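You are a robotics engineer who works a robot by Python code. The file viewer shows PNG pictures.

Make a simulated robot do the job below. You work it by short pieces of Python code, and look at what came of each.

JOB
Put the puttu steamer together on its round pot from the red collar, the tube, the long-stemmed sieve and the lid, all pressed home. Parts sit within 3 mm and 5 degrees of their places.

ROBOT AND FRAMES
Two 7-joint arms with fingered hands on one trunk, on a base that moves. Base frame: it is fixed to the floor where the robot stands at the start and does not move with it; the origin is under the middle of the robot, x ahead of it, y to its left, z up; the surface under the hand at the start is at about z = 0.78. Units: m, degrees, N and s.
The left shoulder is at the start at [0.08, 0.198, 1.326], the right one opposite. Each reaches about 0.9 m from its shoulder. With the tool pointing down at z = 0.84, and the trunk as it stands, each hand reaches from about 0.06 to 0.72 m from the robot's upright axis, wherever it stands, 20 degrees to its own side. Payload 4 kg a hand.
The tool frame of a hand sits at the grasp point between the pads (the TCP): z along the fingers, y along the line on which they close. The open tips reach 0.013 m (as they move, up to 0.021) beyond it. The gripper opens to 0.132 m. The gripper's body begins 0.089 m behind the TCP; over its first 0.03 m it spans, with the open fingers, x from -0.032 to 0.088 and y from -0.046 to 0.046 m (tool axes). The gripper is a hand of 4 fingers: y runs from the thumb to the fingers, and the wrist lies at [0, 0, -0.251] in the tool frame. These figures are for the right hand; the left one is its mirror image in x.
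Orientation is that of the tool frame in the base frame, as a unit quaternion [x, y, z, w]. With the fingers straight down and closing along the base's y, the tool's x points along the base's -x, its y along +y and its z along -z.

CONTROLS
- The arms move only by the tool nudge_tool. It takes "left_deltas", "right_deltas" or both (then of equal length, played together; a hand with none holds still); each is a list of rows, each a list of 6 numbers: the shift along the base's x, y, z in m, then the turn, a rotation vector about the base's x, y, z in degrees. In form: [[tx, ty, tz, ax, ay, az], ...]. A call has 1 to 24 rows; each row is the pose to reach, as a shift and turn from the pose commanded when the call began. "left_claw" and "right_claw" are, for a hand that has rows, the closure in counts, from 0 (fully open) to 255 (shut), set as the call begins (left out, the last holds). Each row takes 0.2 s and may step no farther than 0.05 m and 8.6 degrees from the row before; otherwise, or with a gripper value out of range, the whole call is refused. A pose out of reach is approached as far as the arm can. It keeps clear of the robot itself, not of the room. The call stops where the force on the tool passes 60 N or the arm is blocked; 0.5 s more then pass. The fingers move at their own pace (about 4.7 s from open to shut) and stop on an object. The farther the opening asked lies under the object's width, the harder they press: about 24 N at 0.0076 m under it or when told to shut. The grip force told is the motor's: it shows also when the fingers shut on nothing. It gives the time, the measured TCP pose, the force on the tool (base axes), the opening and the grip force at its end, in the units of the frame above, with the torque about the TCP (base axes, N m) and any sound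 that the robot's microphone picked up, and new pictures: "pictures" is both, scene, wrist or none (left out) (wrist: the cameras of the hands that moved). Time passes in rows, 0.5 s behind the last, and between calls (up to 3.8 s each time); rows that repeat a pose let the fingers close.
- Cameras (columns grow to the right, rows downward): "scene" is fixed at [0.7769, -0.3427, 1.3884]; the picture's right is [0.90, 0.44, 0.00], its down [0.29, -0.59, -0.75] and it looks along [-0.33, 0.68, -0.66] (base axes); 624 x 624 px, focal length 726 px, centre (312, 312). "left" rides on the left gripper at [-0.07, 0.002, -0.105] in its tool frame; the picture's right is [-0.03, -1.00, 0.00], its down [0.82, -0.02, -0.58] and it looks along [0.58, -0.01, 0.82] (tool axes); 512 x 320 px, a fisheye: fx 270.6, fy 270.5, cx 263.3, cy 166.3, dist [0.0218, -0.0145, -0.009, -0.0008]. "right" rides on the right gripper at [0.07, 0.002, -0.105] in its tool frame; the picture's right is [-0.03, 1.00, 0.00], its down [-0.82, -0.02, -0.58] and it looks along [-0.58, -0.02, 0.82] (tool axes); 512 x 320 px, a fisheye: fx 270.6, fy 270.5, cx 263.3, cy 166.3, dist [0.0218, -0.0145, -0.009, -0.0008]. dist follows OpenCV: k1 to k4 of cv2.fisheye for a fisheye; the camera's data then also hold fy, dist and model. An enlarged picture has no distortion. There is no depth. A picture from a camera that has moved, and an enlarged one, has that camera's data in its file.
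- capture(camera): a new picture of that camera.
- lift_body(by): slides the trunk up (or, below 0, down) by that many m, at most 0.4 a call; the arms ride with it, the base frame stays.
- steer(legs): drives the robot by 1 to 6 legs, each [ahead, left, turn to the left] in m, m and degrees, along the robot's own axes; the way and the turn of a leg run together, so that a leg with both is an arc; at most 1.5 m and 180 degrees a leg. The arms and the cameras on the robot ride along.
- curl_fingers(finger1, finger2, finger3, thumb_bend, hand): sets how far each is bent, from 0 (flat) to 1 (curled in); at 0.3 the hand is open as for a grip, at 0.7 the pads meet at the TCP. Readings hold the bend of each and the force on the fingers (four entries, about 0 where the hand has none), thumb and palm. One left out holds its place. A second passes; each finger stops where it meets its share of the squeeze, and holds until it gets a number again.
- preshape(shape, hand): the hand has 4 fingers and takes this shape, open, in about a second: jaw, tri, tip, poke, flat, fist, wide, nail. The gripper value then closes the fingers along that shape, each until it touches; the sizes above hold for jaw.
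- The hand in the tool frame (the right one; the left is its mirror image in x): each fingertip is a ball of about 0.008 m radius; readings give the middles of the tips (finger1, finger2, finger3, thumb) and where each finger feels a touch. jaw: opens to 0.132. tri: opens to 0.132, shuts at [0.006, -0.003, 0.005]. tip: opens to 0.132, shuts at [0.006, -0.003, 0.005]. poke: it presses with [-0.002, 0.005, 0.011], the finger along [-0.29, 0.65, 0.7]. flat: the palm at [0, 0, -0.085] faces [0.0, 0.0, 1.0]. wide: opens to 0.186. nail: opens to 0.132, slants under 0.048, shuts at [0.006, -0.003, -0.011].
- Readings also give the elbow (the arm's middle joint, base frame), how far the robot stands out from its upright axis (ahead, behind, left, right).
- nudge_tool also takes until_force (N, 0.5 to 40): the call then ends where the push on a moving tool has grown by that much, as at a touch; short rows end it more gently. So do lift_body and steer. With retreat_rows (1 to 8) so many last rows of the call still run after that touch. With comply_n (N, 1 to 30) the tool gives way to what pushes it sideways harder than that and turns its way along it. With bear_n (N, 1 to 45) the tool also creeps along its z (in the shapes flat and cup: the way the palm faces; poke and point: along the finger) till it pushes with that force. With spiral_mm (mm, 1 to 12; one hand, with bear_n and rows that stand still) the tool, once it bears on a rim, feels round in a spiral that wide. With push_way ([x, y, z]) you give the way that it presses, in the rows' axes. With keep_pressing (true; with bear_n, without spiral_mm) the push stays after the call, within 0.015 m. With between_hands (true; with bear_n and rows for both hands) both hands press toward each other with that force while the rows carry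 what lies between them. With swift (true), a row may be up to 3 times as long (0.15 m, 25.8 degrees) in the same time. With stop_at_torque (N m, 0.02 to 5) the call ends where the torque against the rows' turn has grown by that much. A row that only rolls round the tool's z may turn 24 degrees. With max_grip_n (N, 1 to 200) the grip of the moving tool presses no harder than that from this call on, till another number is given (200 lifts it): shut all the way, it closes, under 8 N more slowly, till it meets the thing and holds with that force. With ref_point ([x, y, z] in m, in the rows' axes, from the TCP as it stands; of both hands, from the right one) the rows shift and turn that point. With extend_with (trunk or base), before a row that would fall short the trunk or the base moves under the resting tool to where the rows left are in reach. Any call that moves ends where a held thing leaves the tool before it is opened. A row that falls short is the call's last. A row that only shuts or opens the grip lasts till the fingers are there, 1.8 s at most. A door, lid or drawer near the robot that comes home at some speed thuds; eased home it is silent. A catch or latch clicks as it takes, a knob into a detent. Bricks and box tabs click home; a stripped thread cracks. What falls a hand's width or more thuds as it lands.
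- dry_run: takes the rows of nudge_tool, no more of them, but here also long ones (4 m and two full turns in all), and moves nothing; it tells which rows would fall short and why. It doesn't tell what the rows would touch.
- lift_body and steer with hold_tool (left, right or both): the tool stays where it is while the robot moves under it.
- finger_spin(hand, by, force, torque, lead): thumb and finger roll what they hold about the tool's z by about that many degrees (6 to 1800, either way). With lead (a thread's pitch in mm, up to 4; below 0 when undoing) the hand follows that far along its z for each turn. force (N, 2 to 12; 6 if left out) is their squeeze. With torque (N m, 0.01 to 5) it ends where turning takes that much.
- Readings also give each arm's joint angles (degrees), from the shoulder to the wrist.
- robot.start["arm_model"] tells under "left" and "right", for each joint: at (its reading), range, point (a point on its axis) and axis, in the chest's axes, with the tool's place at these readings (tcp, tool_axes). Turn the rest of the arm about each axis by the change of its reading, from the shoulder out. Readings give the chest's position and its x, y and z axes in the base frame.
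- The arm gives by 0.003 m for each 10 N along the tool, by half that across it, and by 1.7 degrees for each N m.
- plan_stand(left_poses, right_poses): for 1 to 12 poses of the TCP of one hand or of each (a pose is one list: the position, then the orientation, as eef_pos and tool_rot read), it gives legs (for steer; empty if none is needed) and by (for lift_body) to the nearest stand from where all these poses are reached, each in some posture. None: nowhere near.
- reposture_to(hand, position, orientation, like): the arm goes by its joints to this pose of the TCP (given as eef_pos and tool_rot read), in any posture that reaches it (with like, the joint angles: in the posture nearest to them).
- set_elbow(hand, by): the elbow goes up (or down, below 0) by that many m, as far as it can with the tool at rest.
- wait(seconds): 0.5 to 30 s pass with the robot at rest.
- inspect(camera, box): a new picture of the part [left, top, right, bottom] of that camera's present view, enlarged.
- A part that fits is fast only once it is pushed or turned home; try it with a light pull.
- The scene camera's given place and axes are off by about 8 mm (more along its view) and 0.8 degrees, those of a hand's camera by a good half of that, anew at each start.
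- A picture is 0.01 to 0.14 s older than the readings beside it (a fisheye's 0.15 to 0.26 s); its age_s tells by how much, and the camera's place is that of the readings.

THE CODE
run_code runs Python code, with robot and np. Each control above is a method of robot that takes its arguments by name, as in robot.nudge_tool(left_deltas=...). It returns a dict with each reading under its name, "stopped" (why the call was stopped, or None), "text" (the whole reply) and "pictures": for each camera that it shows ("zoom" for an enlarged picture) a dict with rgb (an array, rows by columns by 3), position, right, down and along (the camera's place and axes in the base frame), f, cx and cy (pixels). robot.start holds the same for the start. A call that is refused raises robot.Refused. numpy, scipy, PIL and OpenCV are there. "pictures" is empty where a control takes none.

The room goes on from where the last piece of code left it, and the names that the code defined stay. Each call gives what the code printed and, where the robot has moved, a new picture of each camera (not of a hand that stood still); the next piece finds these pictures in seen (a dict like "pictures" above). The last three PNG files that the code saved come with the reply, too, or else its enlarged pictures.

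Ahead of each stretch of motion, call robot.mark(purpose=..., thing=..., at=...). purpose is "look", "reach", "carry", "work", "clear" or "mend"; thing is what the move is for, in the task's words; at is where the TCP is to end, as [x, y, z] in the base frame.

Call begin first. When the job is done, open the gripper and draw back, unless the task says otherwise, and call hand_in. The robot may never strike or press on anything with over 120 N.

Request:
begin()

```text
The code runs in /workdir/runs/start0.
clock: 0.0
left_eef_pos: [0.4875, 0.4118, 1.0262]
left_tool_rot: [0.0, 1.0, 0.0, 0.0]
left_wrist_force: [-1.1, 0.3, -0.1]
left_wrist_torque: [-0.01, 0.02, 0.0]
left_finger_gap: 0.1318
left_finger_force: 0.0
left_shape: jaw
left_bend: [0.3, 0.3, 0.3, 0.3]
left_finger forces: [0.0, 0.1, 0.0, 0.1, 0.1, 0.0]
left_fingertips: [[-0.0181, 0.074, 0.0049], [0.0174, 0.0741, 0.0049], [0.0179, -0.0735, 0.0048], [-0.0187, -0.074, 0.0053]]
left_joint angles: [27.7, -0.9, 83.9, 33.7, 69.1, -158.3, 131.3]
left_elbow: [0.227, 0.2776, 1.1733]
right_eef_pos: [0.6369, -0.007, 1.0237]
right_tool_rot: [0.0, 1.0, 0.0, 0.0]
right_wrist_force: [-0.3, 0.5, -0.1]
right_wrist_torque: [0.0, 0.01, 0.0]
right_finger_gap: 0.1317
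right_finger_force: 0.1
right_shape: jaw
right_bend: [0.3, 0.3, 0.3, 0.3]
right_finger forces: [0.1, 0.0, 0.0, 0.0, 0.0, 0.1]
right_fingertips: [[0.0183, 0.0743, 0.0057], [-0.0185, 0.0742, 0.0047], [-0.0186, -0.0735, 0.0052], [0.0181, -0.074, 0.0048]]
right_joint angles: [-18.9, 59.0, -6.9, 66.3, 105.0, 164.7, 33.9]
right_elbow: [0.362, -0.102, 1.1651]
trunk travel left (down, up): [-0.735, 0.105]
robot x, y, heading: [0.0056, 0.0005, 0.1]
stands out: [0.697, 0.275, 0.495, 0.282]
chest position: [0.0042, 0.0012, 1.3262]
chest axes: [[1.0, 0.0, -0.0031], [0.0, 1.0, -0.0012], [0.0031, 0.0012, 1.0]]
at 0 s; pictures: scene, right, left
```

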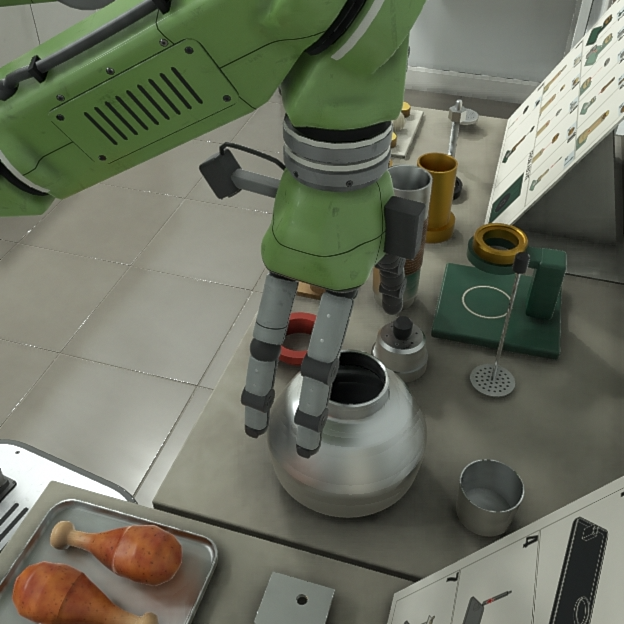

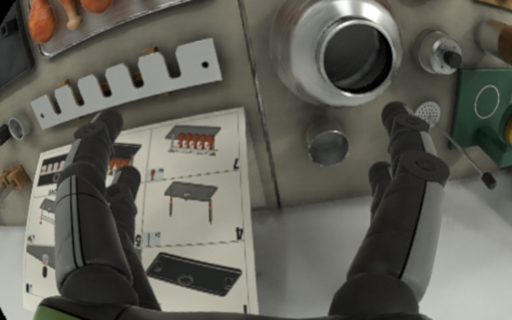

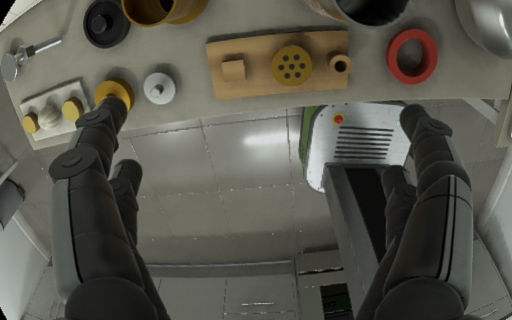

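```python
from PIL import Image
import numpy as np
print(robot.start.keys())
for k,v in robot.start['pictures'].items():
    print(k,{a:(b if a!='rgb' else b.shape) for a,b in v.items()})
print(robot.start['arm_model'])
def save(p,name):
    Image.fromarray(np.asarray(p['rgb']).astype(np.uint8)).save(name)
r=robot.inspect(camera='scene',box=[260,130,590,460]); 
print(r.keys(), {a:(b if a!='rgb' else b.shape) for a,b in r['pictures']['zoom'].items()})
save(r['pictures']['zoom'],'a.png')
r=robot.inspect(camera='scene',box=[450,0,624,240]); save(r['pictures']['zoom'],'b.png')
r=robot.inspect(camera='right',box=[260,0,512,200]); save(r['pictures']['zoom'],'c.png')
```

```text
dict_keys(['stopped', 'text', 'clock', 'left_eef_pos', 'left_tool_rot', 'left_wrist_force', 'left_wrist_torque', 'left_finger_gap', 'left_finger_force', 'left_shape', 'left_bend', 'left_finger forces', 'left_fingertips', 'left_joint angles', 'left_elbow', 'right_eef_pos', 'right_tool_rot', 'right_wrist_force', 'right_wrist_torque', 'right_finger_gap', 'right_finger_force', 'right_shape', 'right_bend', 'right_finger forces', 'right_fingertips', 'right_joint angles', 'right_elbow', 'trunk travel left (down, up)', 'robot x, y, heading', 'stands out', 'chest position', 'chest axes', 'pictures', 'arm_model'])
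scene {'position': array([ 0.7769, -0.3427,  1.3884]), 'right': array([0.8965, 0.4431, 0.    ]), 'down': array([ 0.2914, -0.5897, -0.7532]), 'along': array([-0.3338,  0.6753, -0.6577]), 'f': 726.5, 'cx': 312.0, 'cy': 312.0, 'age_s': 0.074, 'rgb': (624, 624, 3)}
right {'position': array([ 0.5661, -0.0051,  1.1296]), 'right': array([ 2.510e-02,  9.997e-01, -3.000e-04]), 'down': array([ 0.8158, -0.0204,  0.578 ]), 'along': array([ 0.5778, -0.0148, -0.8161]), 'f': 270.6, 'cx': 263.3, 'cy': 166.3, 'fy': 270.5, 'dist': array([ 0.0218, -0.0145, -0.009 , -0.0008]), 'model': 'fisheye', 'age_s': 0.192, 'rgb': (320, 512, 3)}
left {'position': array([0.5569, 0.4135, 1.1303]), 'right': array([ 2.450e-02, -9.997e-01,  3.000e-04]), 'down': array([-0.8155, -0.0199,  0.5784]), 'along': array([-0.5782, -0.0145, -0.8157]), 'f': 270.6, 'cx': 263.3, 'cy': 166.3, 'fy': 270.5, 'dist': array([ 0.0218, -0.0145, -0.009 , -0.0008]), 'model': 'fisheye', 'age_s': 0.232, 'rgb': (320, 512, 3)}
{'left': {'at': [27.74, -0.94, 83.92, 33.69, 69.1, -158.35, 131.34], 'range': [[-107.0, 107.0], [-66.0, 124.0], [-26.0, 95.0], [2.0, 147.0], [-164.0, 164.0], [-164.0, 164.0], [-172.0, 172.0]], 'point': [[0.0756, 0.1958, 0.1007], [0.076, 0.1959, 0.0006], [0.074, 0.1949, -0.1673], [0.2254, 0.2745, -0.1515], [0.3169, 0.3226, -0.1395], [0.4807, 0.4088, -0.0458], [0.4811, 0.4089, -0.1158]], 'axis': [[-0.0031, -0.0012, 1.0], [0.4655, -0.8851, 0.0004], [0.4655, -0.8851, 0.0004], [0.4655, -0.8851, 0.0004], [-0.7895, -0.4154, -0.4519], [-0.5748, -0.6511, 0.4957], [-0.0055, -0.002, 1.0]], 'slides': [False, False, False, False, False, False, False], 'tcp': [0.4821, 0.4093, -0.2971], 'tool_axes': [[-1.0, 0.0002, -0.0055], [0.0002, 1.0, 0.002], [0.0055, 0.002, -1.0]]}, 'right': {'at': [-18.92, 58.97, -6.89, 66.29, 104.99, 164.72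, 33.93], 'range': [[-107.0, 107.0], [-66.0, 124.0], [-26.0, 95.0], [2.0, 147.0], [-164.0, 164.0], [-164.0, 164.0], [-172.0, 172.0]], 'point': [[0.0756, -0.1993, 0.1002], [0.076, -0.1991, 0.0001], [0.2124, -0.1524, -0.086], [0.3589, -0.1021, -0.1602], [0.4563, -0.0687, -0.1452], [0.6287, -0.0096, -0.046], [0.629, -0.0095, -0.116]], 'axis': [[0.0031, 0.0012, -1.0], [0.3243, -0.946, -0.0002], [0.3243, -0.946, -0.0002], [0.3243, -0.946, -0.0002], [0.8309, 0.2848, 0.478], [0.7211, 0.4841, -0.4956], [0.0053, 0.0016, -1.0]], 'slides': [False, False, False, False, False, False, False], 'tcp': [0.63, -0.0092, -0.2974], 'tool_axes': [[-1.0, 0.0, -0.0053], [0.0, 1.0, 0.0016], [0.0053, 0.0016, -1.0]]}}
dict_keys(['stopped', 'text', '1.89 times; it has an f, cx and cy of its own', 'pictures']) {'position': array([ 0.7769, -0.3427,  1.3884]), 'right': array([0.8965, 0.4431, 0.    ]), 'down': array([ 0.2914, -0.5897, -0.7532]), 'along': array([-0.3338,  0.6753, -0.6577]), 'f': 1373.7, 'cx': 98.3, 'cy': 344.1, 'age_s': 0.074, 'rgb': (624, 624, 3)}
at 0 s; pictures: a.png, b.png, c.png
```

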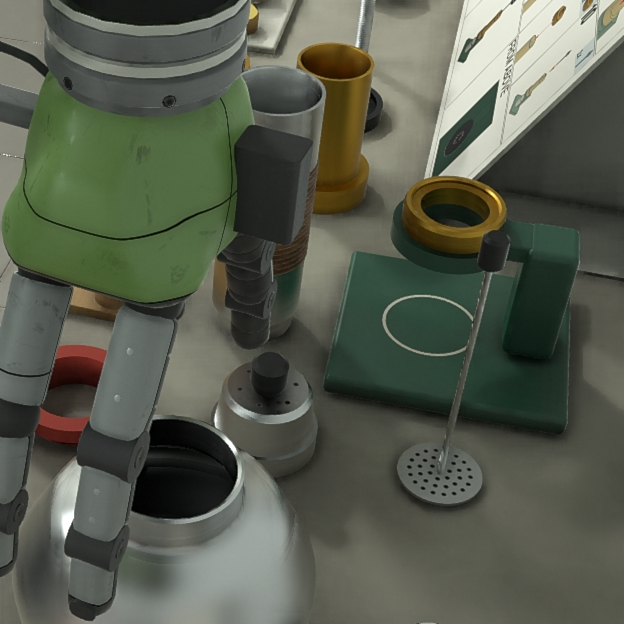

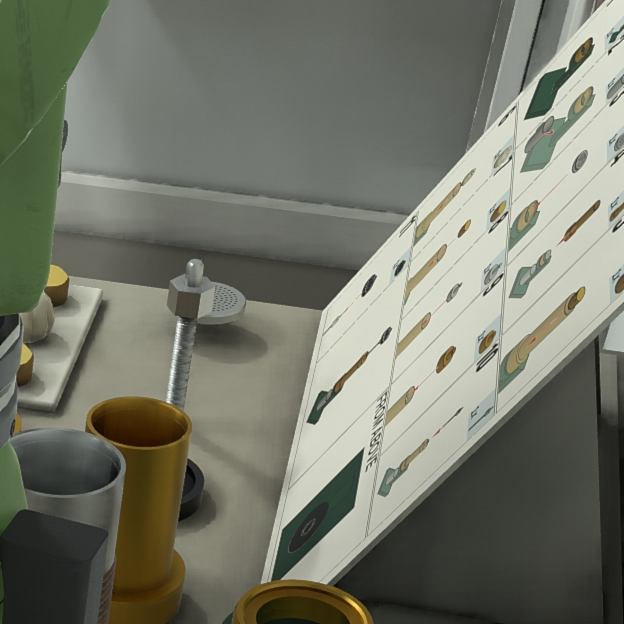

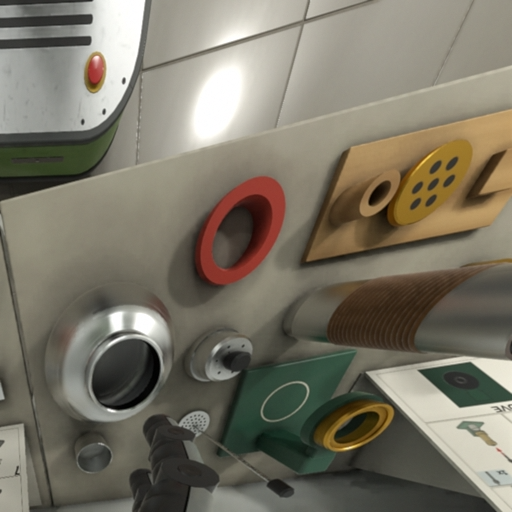

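```python
import cv2, pickle
P={}
def zoom(cam,box,name):
    r=robot.inspect(camera=cam,box=box); p=r['pictures']['zoom']; P[name]=p; save(p,name+'.png')
    print(name,{a:(b if a!='rgb' else b.shape) for a,b in p.items()}); return p
def ray(p,u,v):
    fy=p.get('fy',p['f'])
    x=(u-p['cx'])/p['f']; y=(v-p['cy'])/fy
    if p.get('model')=='fisheye':
        td=np.hypot(x,y); k=p['dist']; t=td
        for i in range(20):
            t=t-(t*(1+k[0]*t**2+k[1]*t**4+k[2]*t**6+k[3]*t**8)-td)/(1+3*k[0]*t**2+5*k[1]*t**4+7*k[2]*t**6+9*k[3]*t**8)
        s=np.sin(t)/max(td,1e-9); d=np.array([x*s,y*s,np.cos(t)])
    else: d=np.array([x,y,1.]); d/=np.linalg.norm(d)
    w=d[0]*np.array(p['right'])+d[1]*np.array(p['down'])+d[2]*np.array(p['along'])
    return np.array(p['position']),w/np.linalg.norm(w)
def onz(p,u,v,z):
    o,d=ray(p,u,v); return o+d*(z-o[2])/d[2]
def proj(p,X):
    X=np.atleast_2d(X)-np.array(p['position'])
    x=X@np.array(p['right']);y=X@np.array(p['down']);z=X@np.array(p['along'])
    fy=p.get('fy',p['f'])
    if p.get('model')=='fisheye':
        r=np.hypot(x,y);t=np.arctan2(r,z);k=p['dist'];td=t*(1+k[0]*t**2+k[1]*t**4+k[2]*t**6+k[3]*t**8)
        return np.stack([p['cx']+p['f']*td*x/np.maximum(r,1e-9),p['cy']+fy*td*y/np.maximum(r,1e-9)],1)
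    return np.stack([p['cx']+p['f']*x/z,p['cy']+fy*y/z],1)
def tri(obs):
    A=np.zeros((3,3));b=np.zeros(3);R=[]
    for p,u,v in obs:
        o,d=ray(p,u,v);M=np.eye(3)-np.outer(d,d);A+=M;b+=M@o;R.append((o,M))
    X=np.linalg.solve(A,b);return X,[float(np.linalg.norm(M@(X-o))) for o,M in R]
zoom('right',[260,0,512,200],'r0')
zoom('left',[300,0,512,120],'l0')
zoom('right',[260,0,420,120],'r1')
```

```text
r0 {'position': array([ 0.5661, -0.0051,  1.1296]), 'right': array([ 2.510e-02,  9.997e-01, -3.000e-04]), 'down': array([ 0.8158, -0.0204,  0.578 ]), 'along': array([ 0.5778, -0.0148, -0.8161]), 'f': 220.4, 'cx': 39.2, 'cy': 472.4, 'age_s': 0.192, 'rgb': (512, 512, 3)}
l0 {'position': array([0.5569, 0.4135, 1.1303]), 'right': array([ 2.450e-02, -9.997e-01,  3.000e-04]), 'down': array([-0.8155, -0.0199,  0.5784]), 'along': array([-0.5782, -0.0145, -0.8157]), 'f': 255.1, 'cx': -35.4, 'cy': 547.0, 'age_s': 0.232, 'rgb': (512, 512, 3)}
r1 {'position': array([ 0.5661, -0.0051,  1.1296]), 'right': array([ 2.510e-02,  9.997e-01, -3.000e-04]), 'down': array([ 0.8158, -0.0204,  0.578 ]), 'along': array([ 0.5778, -0.0148, -0.8161]), 'f': 656.6, 'cx': 8.9, 'cy': 579.4, 'age_s': 0.192, 'rgb': (512, 512, 3)}
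at 0 s; pictures: r0.png, l0.png, r1.png
```

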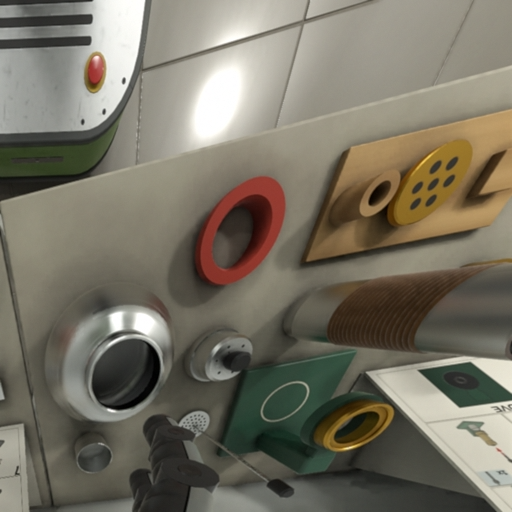

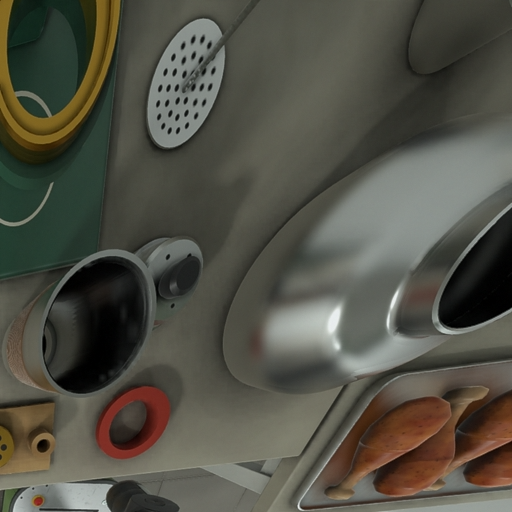

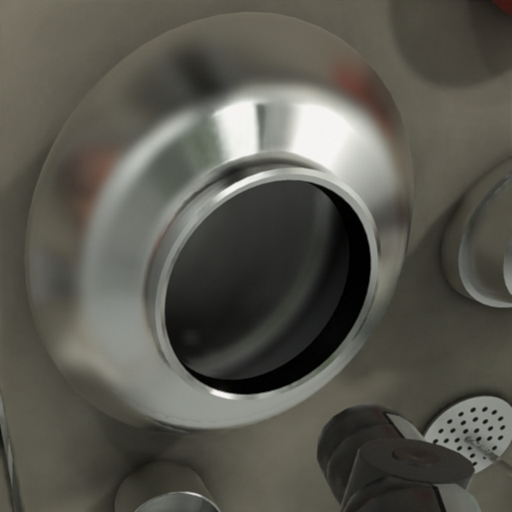

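```python
zoom('left',[380,20,450,90],'l_collar')
zoom('scene',[260,290,350,380],'s_collar')
zoom('scene',[300,300,440,440],'s_neck')
```

```text
l_collar {'position': array([0.5569, 0.4135, 1.1303]), 'right': array([ 2.450e-02, -9.997e-01,  3.000e-04]), 'down': array([-0.8155, -0.0199,  0.5784]), 'along': array([-0.5782, -0.0145, -0.8157]), 'f': 1094.8, 'cx': -516.4, 'cy': 827.5, 'age_s': 0.232, 'rgb': (512, 512, 3)}
s_collar {'position': array([ 0.7769, -0.3427,  1.3884]), 'right': array([0.8965, 0.4431, 0.    ]), 'down': array([ 0.2914, -0.5897, -0.7532]), 'along': array([-0.3338,  0.6753, -0.6577]), 'f': 5036.8, 'cx': 360.5, 'cy': 152.5, 'age_s': 0.074, 'rgb': (624, 624, 3)}
s_neck {'position': array([ 0.7769, -0.3427,  1.3884]), 'right': array([0.8965, 0.4431, 0.    ]), 'down': array([ 0.2914, -0.5897, -0.7532]), 'along': array([-0.3338,  0.6753, -0.6577]), 'f': 3238.0, 'cx': 53.5, 'cy': 53.5, 'age_s': 0.074, 'rgb': (624, 624, 3)}
at 0 s; pictures: l_collar.png, s_collar.png, s_neck.png
```

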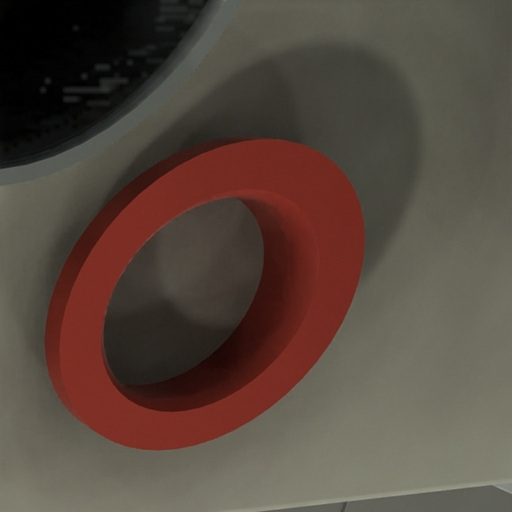

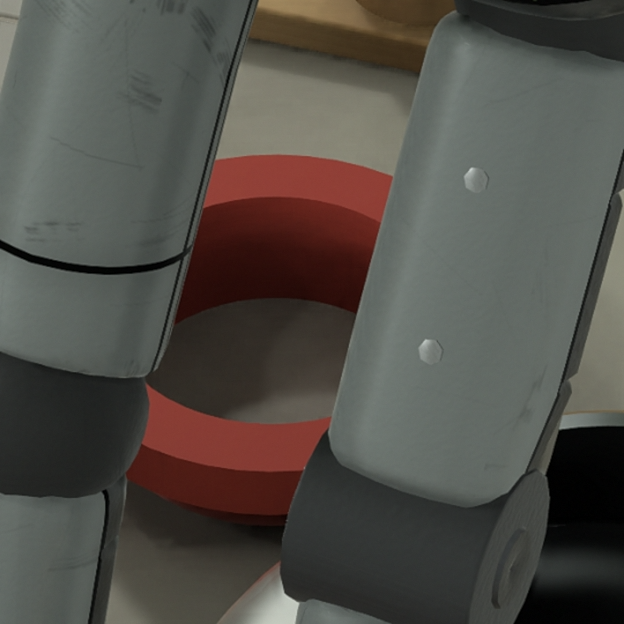

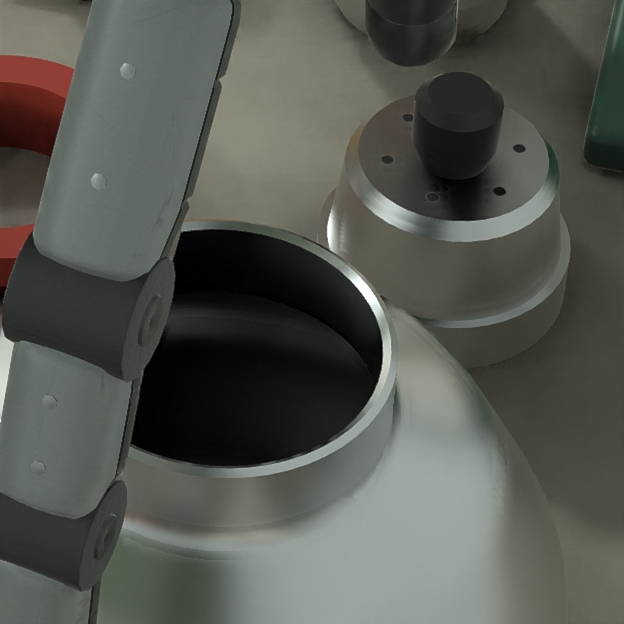

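```python
zoom('left',[290,0,420,60],'l_tube')
zoom('right',[410,20,470,80],'r_lid')
zoom('scene',[420,240,580,400],'s_sieve')
```

```text
l_tube {'position': array([0.5569, 0.4135, 1.1303]), 'right': array([ 2.450e-02, -9.997e-01,  3.000e-04]), 'down': array([-0.8155, -0.0199,  0.5784]), 'along': array([-0.5782, -0.0145, -0.8157]), 'f': 773.4, 'cx': -80.6, 'cy': 730.4, 'age_s': 0.232, 'rgb': (512, 512, 3)}
r_lid {'position': array([ 0.5661, -0.0051,  1.1296]), 'right': array([ 2.510e-02,  9.997e-01, -3.000e-04]), 'down': array([ 0.8158, -0.0204,  0.578 ]), 'along': array([ 0.5778, -0.0148, -0.8161]), 'f': 1061.1, 'cx': -660.6, 'cy': 865.0, 'age_s': 0.192, 'rgb': (512, 512, 3)}
s_sieve {'position': array([ 0.7769, -0.3427,  1.3884]), 'right': array([0.8965, 0.4431, 0.    ]), 'down': array([ 0.2914, -0.5897, -0.7532]), 'along': array([-0.3338,  0.6753, -0.6577]), 'f': 2833.2, 'cx': -421.2, 'cy': 280.8, 'age_s': 0.074, 'rgb': (624, 624, 3)}
at 0 s; pictures: l_tube.png, r_lid.png, s_sieve.png
```

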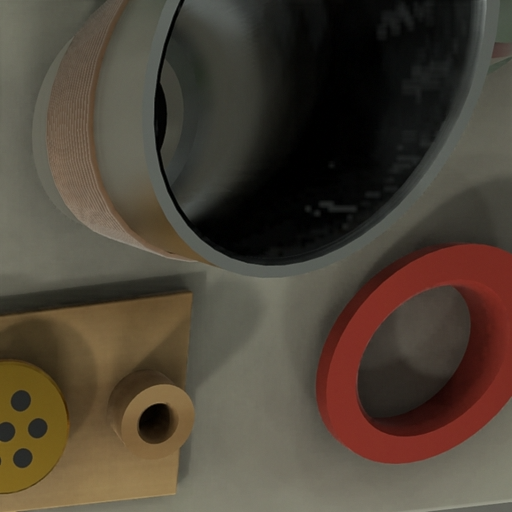

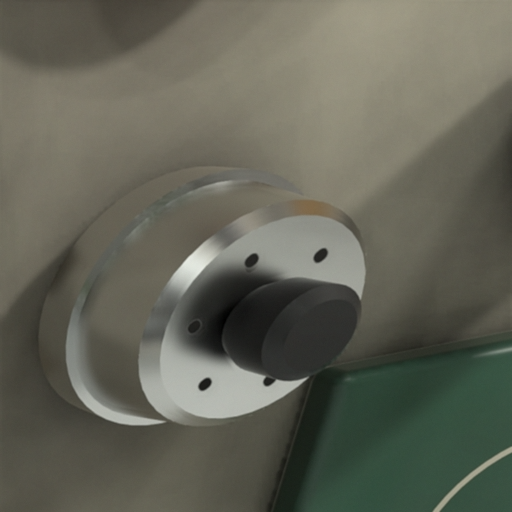

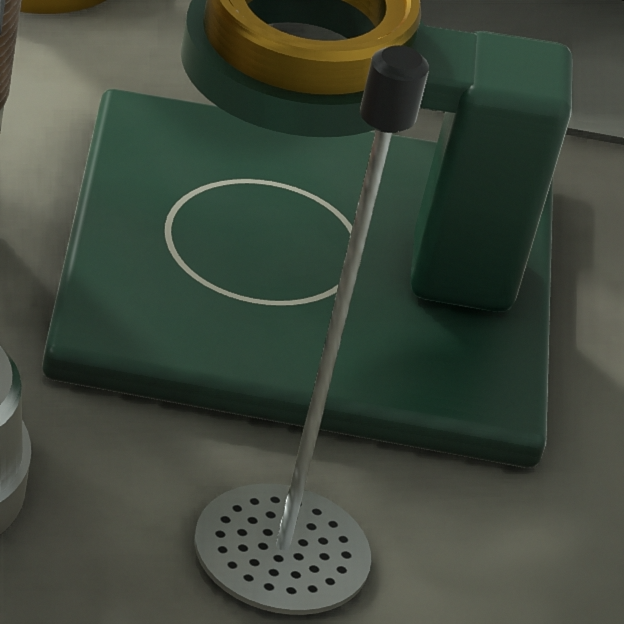

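```python
zoom('scene',[345,150,505,330],'s_tube')
zoom('left',[300,0,420,20],'l_tube2')
zoom('right',[470,0,512,80],'r_tube')
```

```text
s_tube {'position': array([ 0.7769, -0.3427,  1.3884]), 'right': array([0.8965, 0.4431, 0.    ]), 'down': array([ 0.2914, -0.5897, -0.7532]), 'along': array([-0.3338,  0.6753, -0.6577]), 'f': 2518.4, 'cx': -79.7, 'cy': 561.6, 'age_s': 0.074, 'rgb': (624, 624, 3)}
l_tube2 {'position': array([0.5569, 0.4135, 1.1303]), 'right': array([ 2.450e-02, -9.997e-01,  3.000e-04]), 'down': array([-0.8155, -0.0199,  0.5784]), 'along': array([-0.5782, -0.0145, -0.8157]), 'f': 832.4, 'cx': -125.7, 'cy': 844.3, 'age_s': 0.232, 'rgb': (512, 512, 3)}
r_tube {'position': array([ 0.5661, -0.0051,  1.1296]), 'right': array([ 2.510e-02,  9.997e-01, -3.000e-04]), 'down': array([ 0.8158, -0.0204,  0.578 ]), 'along': array([ 0.5778, -0.0148, -0.8161]), 'f': 296.2, 'cx': -123.4, 'cy': 635.0, 'age_s': 0.192, 'rgb': (512, 512, 3)}
at 0 s; pictures: s_tube.png, l_tube2.png, r_tube.png
```

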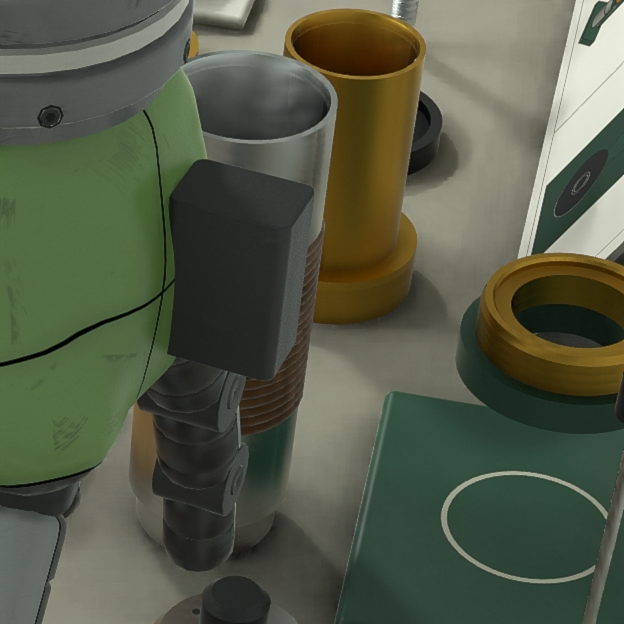

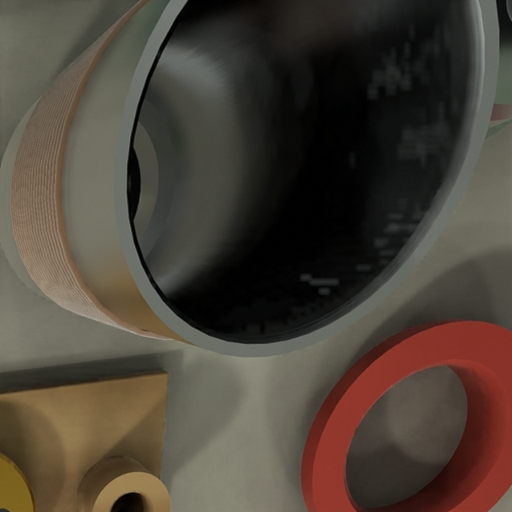

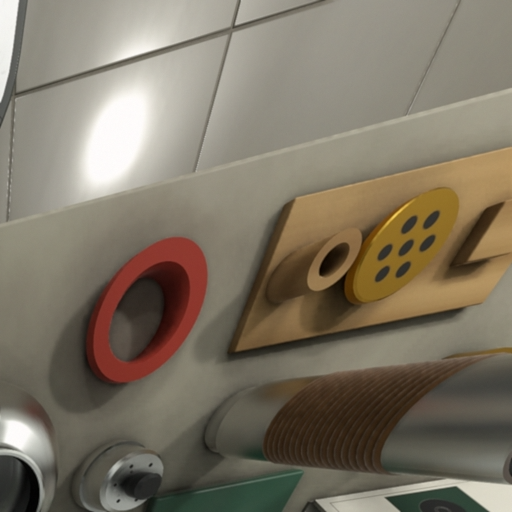

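```python
from scipy.optimize import least_squares
def fitc(obs,x0,fix=None):
    # obs: list of (picture, pts); horizontal circle cx,cy,z,r
    fix=fix or {}
    def full(x):
        x=x.copy()
        for k,v in fix.items(): x[k]=v
        return x
    def res(x):
        x=full(x);o=[]
        for p,pts in obs:
            for u,v in pts:
                X=onz(p,u,v,x[2]);o.append((np.hypot(X[0]-x[0],X[1]-x[1])-x[3])*1000)
        return np.array(o)
    s=least_squares(res,np.array(x0,float),x_scale=0.01)
    return np.round(full(s.x),4),round(float(np.sqrt(np.mean(s.fun**2))),2)
lc=[(59,335),(155,450),(366,235),(268,138),(100,434),(300,371),(340,165),(150,187)]
sc=[(275,154),(215,161),(390,176),(270,471),(200,465),(135,443)]
rc=[(262,177),(285,205),(220,285),(199,258),(260,265),(218,203)]
print('collar',fitc([(P['l_collar'],lc),(P['s_collar'],sc),(P['r0'],rc)],[.46,.22,.8,.035]))
print('collar l+r',fitc([(P['l_collar'],lc),(P['r0'],rc)],[.46,.22,.8,.035]))
for n,pts in (('l_collar',lc),('s_collar',sc),('r0',rc)): print(n,fitc([(P[n],pts)],[.46,.22,.8,.035],{2:.802}))
lci=[(102,335),(170,411),(317,255),(250,189),(145,240),(280,350)]
print('collar in',fitc([(P['l_collar'],lci)],[.46,.22,.8,.035],{2:.802}))
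# neck
sn=[(182,223),(222,220),(300,236),(370,283),(396,345),(370,425),(300,467),(235,477),(180,472),(135,457)]
rn=[(297,166),(360,200),(380,260),(340,352),(235,399),(175,365),(156,300),(200,207)]
print('neck',fitc([(P['s_neck'],sn),(P['r1'],rn)],[.6,.1,.9,.035]))
# tube top
lt=[(141,100),(160,205),(215,264),(275,277),(350,255),(440,165),(490,60),(165,5)]
st=[(186,64),(250,51),(315,68),(338,102),(310,133),(255,143),(205,136)]
print('tube',fitc([(P['l_tube'],lt),(P['s_tube'],st)],[.55,.33,1.0,.03]))
print('lid knob',tri([(P['s_neck'],458,97),(P['r_lid'],314,333),(P['l0'],183,277)]))
print('sieve base',tri([(P['s_sieve'],285,546),(P['r1'],470,441),(P['l0'],186,86)]))
print('sieve top',tri([(P['s_sieve'],401,62),(P['r0'],287,492)]))
```

```text
collar (array([0.5022, 0.2124, 0.8055, 0.0406]), 6.02)
collar l+r (array([0.5032, 0.2089, 0.7948, 0.0399]), 0.95)
l_collar (array([0.505 , 0.2134, 0.802 , 0.0388]), 0.77)
s_collar (array([0.4835, 0.2165, 0.802 , 0.0397]), 0.15)
r0 (array([0.5037, 0.2042, 0.802 , 0.0393]), 0.62)
collar in (array([0.5048, 0.2133, 0.802 , 0.0277]), 0.2)
neck (array([0.6111, 0.0692, 0.9254, 0.0332]), 1.63)
tube (array([-593.5949, -156.1421,    1.1725,  614.4348]), 6.61)
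lid knob (array([0.61187602, 0.23881988, 0.84484597]), [0.011876786594253985, 0.007993118763010086, 0.007757809869108624])
sieve base (array([0.7180629 , 0.25411978, 0.78970183]), [0.009591252627626841, 0.007647454838470625, 0.007960113581441684])
sieve top (array([0.71110084, 0.23571092, 0.97166385]), [0.006937399103401782, 0.006937399103401856])
at 0 s; pictures: none, as the robot has not moved
```

```python
from scipy.spatial.transform import Rotation as Rot
S=robot.start
def tips(r,h):
    R=Rot.from_quat(r[h+'_tool_rot']).as_matrix()
    return np.array(r[h+'_eef_pos'])+np.array(r[h+'_fingertips'])@R.T
def overlay(p,name,pts=(),curves=(),scale=1):
    im=np.ascontiguousarray(np.asarray(p['rgb']).astype(np.uint8))
    if scale!=1: im=cv2.resize(im,None,fx=scale,fy=scale,interpolation=cv2.INTER_CUBIC)
    for X in pts:
        u,v=proj(p,X)[0]*scale; cv2.drawMarker(im,(int(round(u)),int(round(v))),(255,255,0),cv2.MARKER_CROSS,8,1)
    for C in curves:
        uv=proj(p,C)*scale
        for u,v in uv:
            if abs(u)<5000 and abs(v)<5000: cv2.circle(im,(int(round(u)),int(round(v))),1,(0,255,255),-1)
    Image.fromarray(im).save(name)
def circ(c,r,n=60):
    a=np.linspace(0,2*np.pi,n,endpoint=False);return np.array(c)[:3]+np.stack([r*np.cos(a),r*np.sin(a),0*a],1)
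def ball(p,c,r,n=36):
    d=np.array(c)-p['position'];d/=np.linalg.norm(d);a=np.cross(d,[0.3,0.2,1]);a/=np.linalg.norm(a);b=np.cross(d,a)
    t=np.linspace(0,2*np.pi,n,endpoint=False);return np.array(c)+r*(np.outer(np.cos(t),a)+np.outer(np.sin(t),b))
T=tips(S,'right')
p=zoom('scene',[230,280,420,470],'s_tips'); overlay(p,'a.png',T,[ball(p,t,.008) for t in T])
p=zoom('right',[60,90,180,210],'r_tipsA'); overlay(p,'b.png',T,[ball(p,t,.008) for t in T])
p=zoom('right',[340,90,460,210],'r_tipsB'); overlay(p,'c.png',T,[ball(p,t,.008) for t in T])
import os
for n in 'abc': Image.open(n+'.png').save(n+'.png')
```

```text
s_tips {'position': array([ 0.7769, -0.3427,  1.3884]), 'right': array([0.8965, 0.4431, 0.    ]), 'down': array([ 0.2914, -0.5897, -0.7532]), 'along': array([-0.3338,  0.6753, -0.6577]), 'f': 2385.9, 'cx': 269.3, 'cy': 105.1, 'age_s': 0.074, 'rgb': (624, 624, 3)}
r_tipsA {'position': array([ 0.5661, -0.0051,  1.1296]), 'right': array([ 2.510e-02,  9.997e-01, -3.000e-04]), 'down': array([ 0.8158, -0.0204,  0.578 ]), 'along': array([ 0.5778, -0.0148, -0.8161]), 'f': 797.0, 'cx': 765.1, 'cy': 319.1, 'age_s': 0.192, 'rgb': (512, 512, 3)}
r_tipsB {'position': array([ 0.5661, -0.0051,  1.1296]), 'right': array([ 2.510e-02,  9.997e-01, -3.000e-04]), 'down': array([ 0.8158, -0.0204,  0.578 ]), 'along': array([ 0.5778, -0.0148, -0.8161]), 'f': 822.7, 'cx': -239.7, 'cy': 320.0, 'age_s': 0.192, 'rgb': (512, 512, 3)}
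at 0 s; pictures: a.png, b.png, c.png
```

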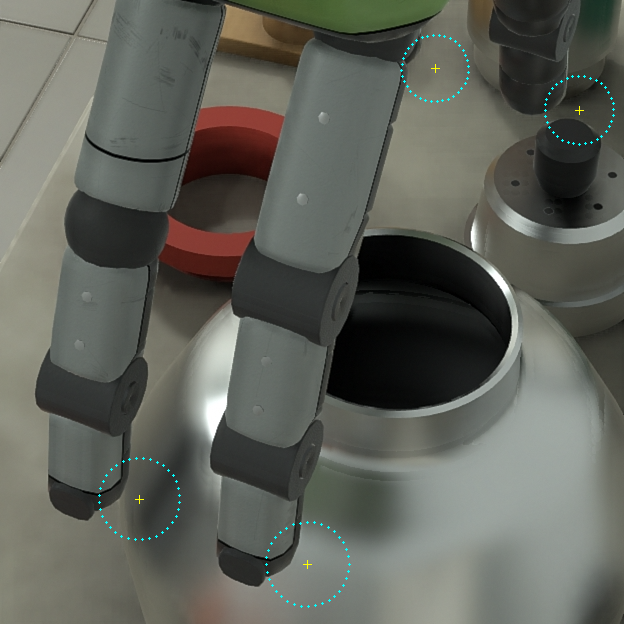

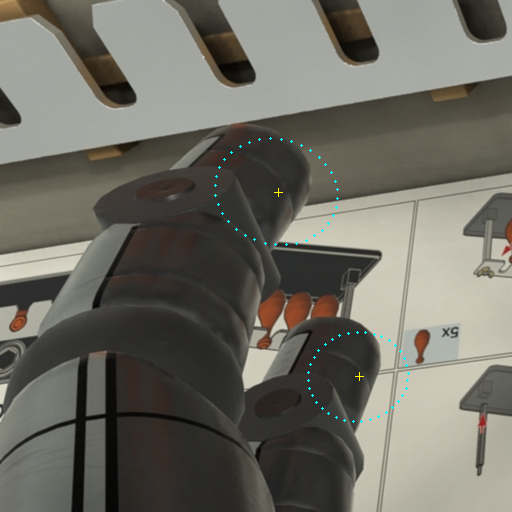

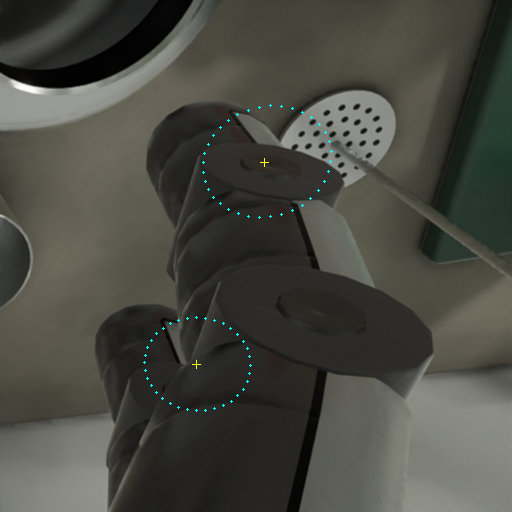

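```python
TL=tips(S,'left')
p=zoom('left',[60,85,180,205],'l_tipsA'); overlay(p,'a.png',TL,[ball(p,t,.008) for t in TL])
p=zoom('left',[345,90,465,210],'l_tipsB'); overlay(p,'b.png',TL,[ball(p,t,.008) for t in TL])
p=zoom('left',[250,20,360,110],'l_board'); save(p,'c.png')
for n in 'abc': Image.open(n+'.png').save(n+'.png')
```

```text
l_tipsA {'position': array([0.5569, 0.4135, 1.1303]), 'right': array([ 2.450e-02, -9.997e-01,  3.000e-04]), 'down': array([-0.8155, -0.0199,  0.5784]), 'along': array([-0.5782, -0.0145, -0.8157]), 'f': 791.1, 'cx': 763.2, 'cy': 338.1, 'age_s': 0.232, 'rgb': (512, 512, 3)}
l_tipsB {'position': array([0.5569, 0.4135, 1.1303]), 'right': array([ 2.450e-02, -9.997e-01,  3.000e-04]), 'down': array([-0.8155, -0.0199,  0.5784]), 'along': array([-0.5782, -0.0145, -0.8157]), 'f': 803.0, 'cx': -250.0, 'cy': 319.4, 'age_s': 0.232, 'rgb': (512, 512, 3)}
l_board {'position': array([0.5569, 0.4135, 1.1303]), 'right': array([ 2.450e-02, -9.997e-01,  3.000e-04]), 'down': array([-0.8155, -0.0199,  0.5784]), 'along': array([-0.5782, -0.0145, -0.8157]), 'f': 1093.7, 'cx': 58.9, 'cy': 714.1, 'age_s': 0.232, 'rgb': (512, 512, 3)}
at 0 s; pictures: a.png, b.png, c.png
```

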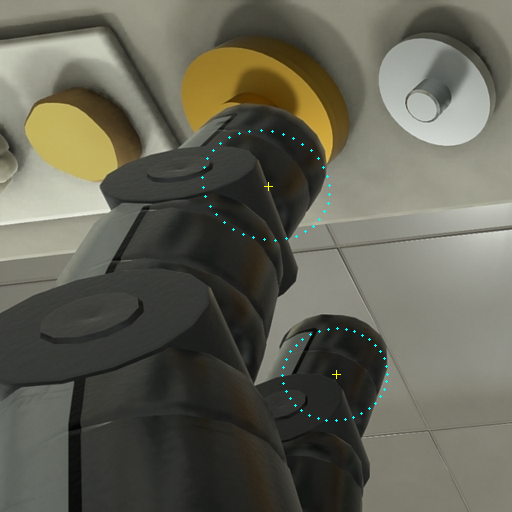

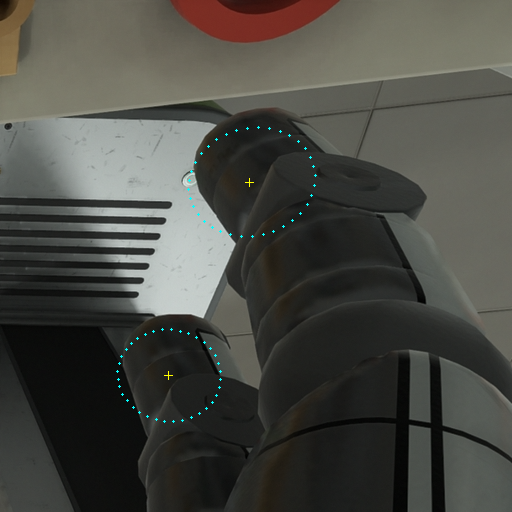

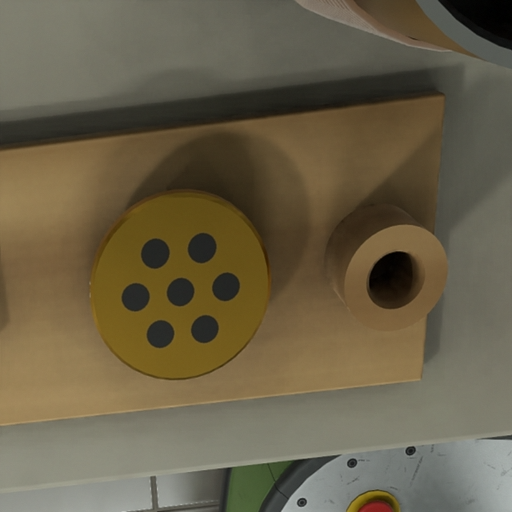

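```python
CORR={'s':np.zeros(6),'l':np.zeros(6),'r':np.zeros(6)}
def cam(n,C=None):
    C=C or CORR; p=P[n]; c=C[n[0]]
    A=np.stack([p['right'],p['down'],p['along']],1); U,_,Vt=np.linalg.svd(A); A=U@Vt
    B=A@Rot.from_rotvec(c[3:]).as_matrix()
    q=dict(p); q['position']=np.array(p['position'])+A@c[:3]; q['right'],q['down'],q['along']=B[:,0],B[:,1],B[:,2]
    return q
KN=[('s_tips',T[3],87,480,5),('s_tips',T[2],257,546,5),('s_tips',T[1],533,79,5),('s_tips',T[0],389,37,8),
    ('r_tipsA',T[3],250,186,7),('r_tipsA',T[2],329,367,6),('r_tipsB',T[0],208,166,7),('r_tipsB',T[1],146,357,6),
    ('l_tipsA',TL[0],264,168,7),('l_tipsA',TL[1],336,366,6),('l_tipsB',TL[3],255,171,7),('l_tipsB',TL[2],172,366,6)]
PT={'gold':[('l_board',180,292),('r_tube',406,248)],
    'peg':[('l_board',396,278),('r_tube',334,259)],
    'bc1':[('l_board',443,96),('r_tube',233,351)],
    'bc2':[('l_board',422,379),('r_tube',294,198)],
    'sv0':[('s_sieve',284,546),('r_tipsB',337,146),('l0',186,86)],
    'lidk':[('s_neck',458,97),('r_lid',314,333),('l0',183,277)],
    'svk':[('s_sieve',401,62),('r0',287,492)]}
CI={'collar':([.503,.212,.802,.039],[('l_collar',lc),('s_collar',sc),('r0',rc)]),
    'neck':([.61,.07,.92,.033],[('s_neck',sn),('r1',rn)]),
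    'tube':([.555,.335,.99,.031],[('l_tube',lt),('s_tube',st)]),
    'wring':([.66,.37,.795,.03],[('s_sieve',[(167,233),(245,181),(325,199),(282,303),(200,280),(190,194),(330,293)]),('r0',[(262,410),(297,382),(309,393),(274,422)]),('l0',[(14,224),(51,185),(40,210),(17,93)])])}
def rays(q,pts):
    pts=np.array(pts,float)
    if q.get('model')=='fisheye': return np.array([ray(q,u,v)[1] for u,v in pts])
    d=np.outer((pts[:,0]-q['cx'])/q['f'],q['right'])+np.outer((pts[:,1]-q['cy'])/q['f'],q['down'])+q['along']
    return d/np.linalg.norm(d,axis=1)[:,None]
def cres(q,pts,c):
    # angular distance (rad) of rays from a horizontal circle
    D=rays(q,pts);o=q['position'];t=(c[2]-o[2])/D[:,2];X=o+D*t[:,None]
    v=X-np.array([c[0],c[1],c[2]]);rr=np.linalg.norm(v,axis=1);n=v/rr[:,None]
    tg=np.stack([-n[:,1],n[:,0],0*rr],1);m=np.cross(tg,D);m/=np.linalg.norm(m,axis=1)[:,None]
    return (rr-c[3])*np.abs((m*n).sum(1))/np.abs(t)
KC={}  # known circle values: name -> list of (index,value,sigma)
def BA(verbose=True):
    global CORR,SOL
    pn=list(PT);cn=list(CI)
    x0=np.concatenate([CORR['s'],CORR['l'],CORR['r']]+[tri([(cam(n),u,v) for n,u,v in PT[k]])[0] for k in pn]+[CI[k][0] for k in cn])
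    def res(x,det=None):
        C={'s':x[:6],'l':x[6:12],'r':x[12:18]};cc={}
        def g(n):
            if n not in cc: cc[n]=cam(n,C)
            return cc[n]
        o=[C['s']/np.array([.007,.007,.012,.011,.011,.011]),C['l']/np.array([.004,.004,.006,.007,.007,.007]),C['r']/np.array([.004,.004,.006,.007,.007,.007])]
        for n,X,u,v,s in KN:
            o.append((proj(g(n),X)[0]-[u,v])/s)
            if det is not None: det.append(('KN',n,np.round(o[-1],1)))
        for i,k in enumerate(pn):
            X=x[18+3*i:21+3*i]
            for n,u,v in PT[k]:
                o.append((proj(g(n),X)[0]-[u,v])/np.hypot(1.2,P[n]['f']*0.001))
                if det is not None: det.append((k,n,np.round(o[-1],1)))
        b=18+3*len(pn)
        for i,k in enumerate(cn):
            c=x[b+4*i:b+4*i+4]
            for n,pts in CI[k][1]:
                e=cres(g(n),pts,c)/np.hypot(1.2/P[n]['f'],0.001)
                o.append(e*min(1,np.sqrt(5/len(pts))))
                if det is not None: det.append((k,n,np.round(np.sqrt(np.mean(e**2)),1)))
            for j,val,s in KC.get(k,[]): o.append(np.array([(c[j]-val)/s]))
        return np.concatenate(o)
    s=least_squares(res,x0,x_scale=0.01,loss='soft_l1',f_scale=1.5);x=s.x
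    CORR={'s':x[:6],'l':x[6:12],'r':x[12:18]}
    sd=np.sqrt(np.diag(np.linalg.pinv(s.jac.T@s.jac)));SOL={}
    for k in 'slr': print(k,np.round(CORR[k][:3]*1000,1),np.round(np.degrees(CORR[k][3:]),2))
    for i,k in enumerate(pn): SOL[k]=x[18+3*i:21+3*i];print(k,np.round(SOL[k],4),np.round(sd[18+3*i:21+3*i]*1000,1))
    b=18+3*len(pn)
    for i,k in enumerate(cn): SOL[k]=x[b+4*i:b+4*i+4];CI[k]=(list(SOL[k]),CI[k][1]);print(k,np.round(SOL[k],4),np.round(sd[b+4*i:b+4*i+4]*1000,1))
    if verbose:
        det=[];res(x,det);print([d for d in det if np.max(np.abs(d[2]))>1.5])
BA()
```

```text
s [4.3 4.1 9.2] [-0.24  0.68  0.25]
l [-0.3  0.6  1.1] [-0.49  0.02 -0.01]
r [ 6.8  1.2 -3.8] [-0.06  0.13 -0.11]
gold [0.4716 0.3768 0.8055] [1.5 1.1 2.5]
peg [0.4794 0.3193 0.8172] [1.3 1.  2.1]
bc1 [0.5203 0.3072 0.7868] [1.3 1.1 2.3]
bc2 [0.4424 0.2962 0.7882] [1.5 1.1 2.5]
sv0 [0.7215 0.2579 0.7858] [1.4 1.3 2.4]
lidk [0.615  0.2427 0.8422] [1.  1.1 1.7]
svk [0.7211 0.2577 0.9577] [1.1 2.7 2.4]
collar [0.501  0.2133 0.8019 0.039 ] [1.3 1.  2.  0.3]
neck [0.6153 0.085  0.9039 0.0356] [0.8 0.9 1.4 0.3]
tube [0.57   0.3464 0.9571 0.029 ] [0.7 0.7 1.4 0.3]
wring [0.6817 0.3756 0.7949 0.0303] [1.5 2.  2.7 0.6]
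[]
at 0 s; pictures: none, as the robot has not moved
```

```python
def fz(n,pts,c,r=None,z=None):
    fix={0:c[0],1:c[1]}
    if r is not None: fix[3]=r
    if z is not None: fix[2]=z
    return fitc([(cam(n),pts)],[c[0],c[1],c[2],0.03],fix)
c=SOL['collar']
print('col in top',fz('l_collar',lci,c,z=c[2]),fz('s_collar',[(280,196),(280,424),(210,208),(200,413)],c,z=c[2]))
print('col in bottom',fz('l_collar',[(264,250),(245,202),(150,385),(230,340),(120,376)],c),fz('s_collar',[(280,298),(200,313),(350,309)],c,r=.0265))
print('flange bottom',fz('s_collar',[(250,515),(180,505),(135,483)],c,r=c[3]),fz('l_collar',[(45,330)],c,r=c[3]))
print('spigot bottom',fz('s_collar',[(255,524)],c,z=.782))
c=SOL['neck']
print('neck in',fz('s_neck',[(222,229),(383,345),(235,466),(300,247),(320,449)],c,z=c[2]),fz('r1',[(295,181),(371,260),(235,394),(165,310)],c,z=c[2]))
print('neck in bottom',fz('s_neck',[(230,292),(320,318)],c,r=.032))
c=SOL['lidk']
print('lid top',fz('s_neck',[(357,160),(549,160),(455,221)],c),fz('r_lid',[(160,360),(225,418),(365,275),(305,214),(215,262)],c))
print('lid skirt top',fz('s_neck',[(571,250),(460,328),(530,303)],c),fz('r_lid',[(66,350),(135,425),(240,169),(130,225)],c))
print('lid skirt bottom',fz('s_neck',[(475,367),(530,345),(560,305)],c,z=.782),fz('r_lid',[(39,330),(100,223),(60,392)],c,z=.782))
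print('lid knob',fz('s_neck',[(414,105),(503,105)],c,z=c[2]-.002))
c=SOL['sv0']
print('sieve disc',fz('s_sieve',[(195,540),(371,555),(275,483),(290,611)],c,z=c[2]),fz('l0',[(147,115),(168,148),(225,55),(203,19)],c,z=c[2]))
c=SOL['svk']
print('sieve knob',fz('s_sieve',[(371,65),(430,68)],c,z=c[2]-.002), fz('s_sieve',[(390,132)],c,r=.0075))
c=SOL['tube']
print('tube in',fz('l_tube',[(155,110),(275,265),(430,155),(180,215)],c,z=c[2]))
print('tube shoulder',fz('s_tube',[(275,510),(135,495)],c,r=.029),'spigot',fz('s_tube',[(250,549),(270,532),(145,530)],c,z=.782))
print('wrap',fz('s_tube',[(324,226)],c,r=.031),fz('s_tube',[(255,433),(290,415)],c,r=.031))
zoom('right',[475,15,512,60],'r_tube2')
zoom('left',[330,0,400,10],'l_tube3')
zoom('scene',[365,270,425,330],'s_tube2')
```

```text
col in top (array([0.501 , 0.2133, 0.8019, 0.0277]), 0.23) (array([0.501 , 0.2133, 0.8019, 0.0277]), 0.38)
col in bottom (array([0.501 , 0.2133, 0.7837, 0.0248]), 0.62) (array([0.501 , 0.2133, 0.7794, 0.0265]), 0.55)
flange bottom (array([0.501 , 0.2133, 0.792 , 0.039 ]), 0.38) (array([0.501 , 0.2133, 0.7921, 0.039 ]), 0.0)
spigot bottom (array([0.501 , 0.2133, 0.782 , 0.0313]), 0.0)
neck in (array([0.6153, 0.085 , 0.9039, 0.0333]), 0.46) (array([0.6153, 0.085 , 0.9039, 0.0327]), 0.59)
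neck in bottom (array([0.6153, 0.085 , 0.8875, 0.032 ]), 0.86)
lid top (array([0.615 , 0.2427, 0.8233, 0.0241]), 0.32) (array([0.615 , 0.2427, 0.8241, 0.0238]), 0.48)
lid skirt top (array([0.615 , 0.2427, 0.7948, 0.032 ]), 0.82) (array([0.615 , 0.2427, 0.7953, 0.0324]), 0.32)
lid skirt bottom (array([0.615 , 0.2427, 0.782 , 0.0334]), 0.98) (array([0.615 , 0.2427, 0.782 , 0.0327]), 0.76)
lid knob (array([0.615 , 0.2427, 0.8402, 0.011 ]), 0.29)
sieve disc (array([0.7215, 0.2579, 0.7858, 0.0251]), 1.08) (array([0.7215, 0.2579, 0.7858, 0.025 ]), 0.85)
sieve knob (array([0.7211, 0.2577, 0.9557, 0.0073]), 0.48) (array([0.7211, 0.2577, 0.9418, 0.0075]), 0.0)
tube in (array([0.57  , 0.3464, 0.9571, 0.0266]), 0.41)
tube shoulder (array([0.57  , 0.3464, 0.7984, 0.029 ]), 0.16) spigot (array([0.57  , 0.3464, 0.782 , 0.0253]), 0.21)
wrap (array([0.57  , 0.3464, 0.9046, 0.031 ]), 0.0) (array([0.57  , 0.3464, 0.8426, 0.031 ]), 0.57)
r_tube2 {'position': array([ 0.5661, -0.0051,  1.1296]), 'right': array([ 2.510e-02,  9.997e-01, -3.000e-04]), 'down': array([ 0.8158, -0.0204,  0.578 ]), 'along': array([ 0.5778, -0.0148, -0.8161]), 'f': 905.7, 'cx': -963.5, 'cy': 946.6, 'age_s': 0.192, 'rgb': (512, 512, 3)}
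l_tube3 {'position': array([0.5569, 0.4135, 1.1303]), 'right': array([ 2.450e-02, -9.997e-01,  3.000e-04]), 'down': array([-0.8155, -0.0199,  0.5784]), 'along': array([-0.5782, -0.0145, -0.8157]), 'f': 1424.2, 'cx': -403.1, 'cy': 1284.6, 'age_s': 0.232, 'rgb': (512, 512, 3)}
s_tube2 {'position': array([ 0.7769, -0.3427,  1.3884]), 'right': array([0.8965, 0.4431, 0.    ]), 'down': array([ 0.2914, -0.5897, -0.7532]), 'along': array([-0.3338,  0.6753, -0.6577]), 'f': 7555.3, 'cx': -551.2, 'cy': 436.8, 'age_s': 0.074, 'rgb': (624, 624, 3)}
at 0 s; pictures: r_tube2.png, l_tube3.png, s_tube2.png
```

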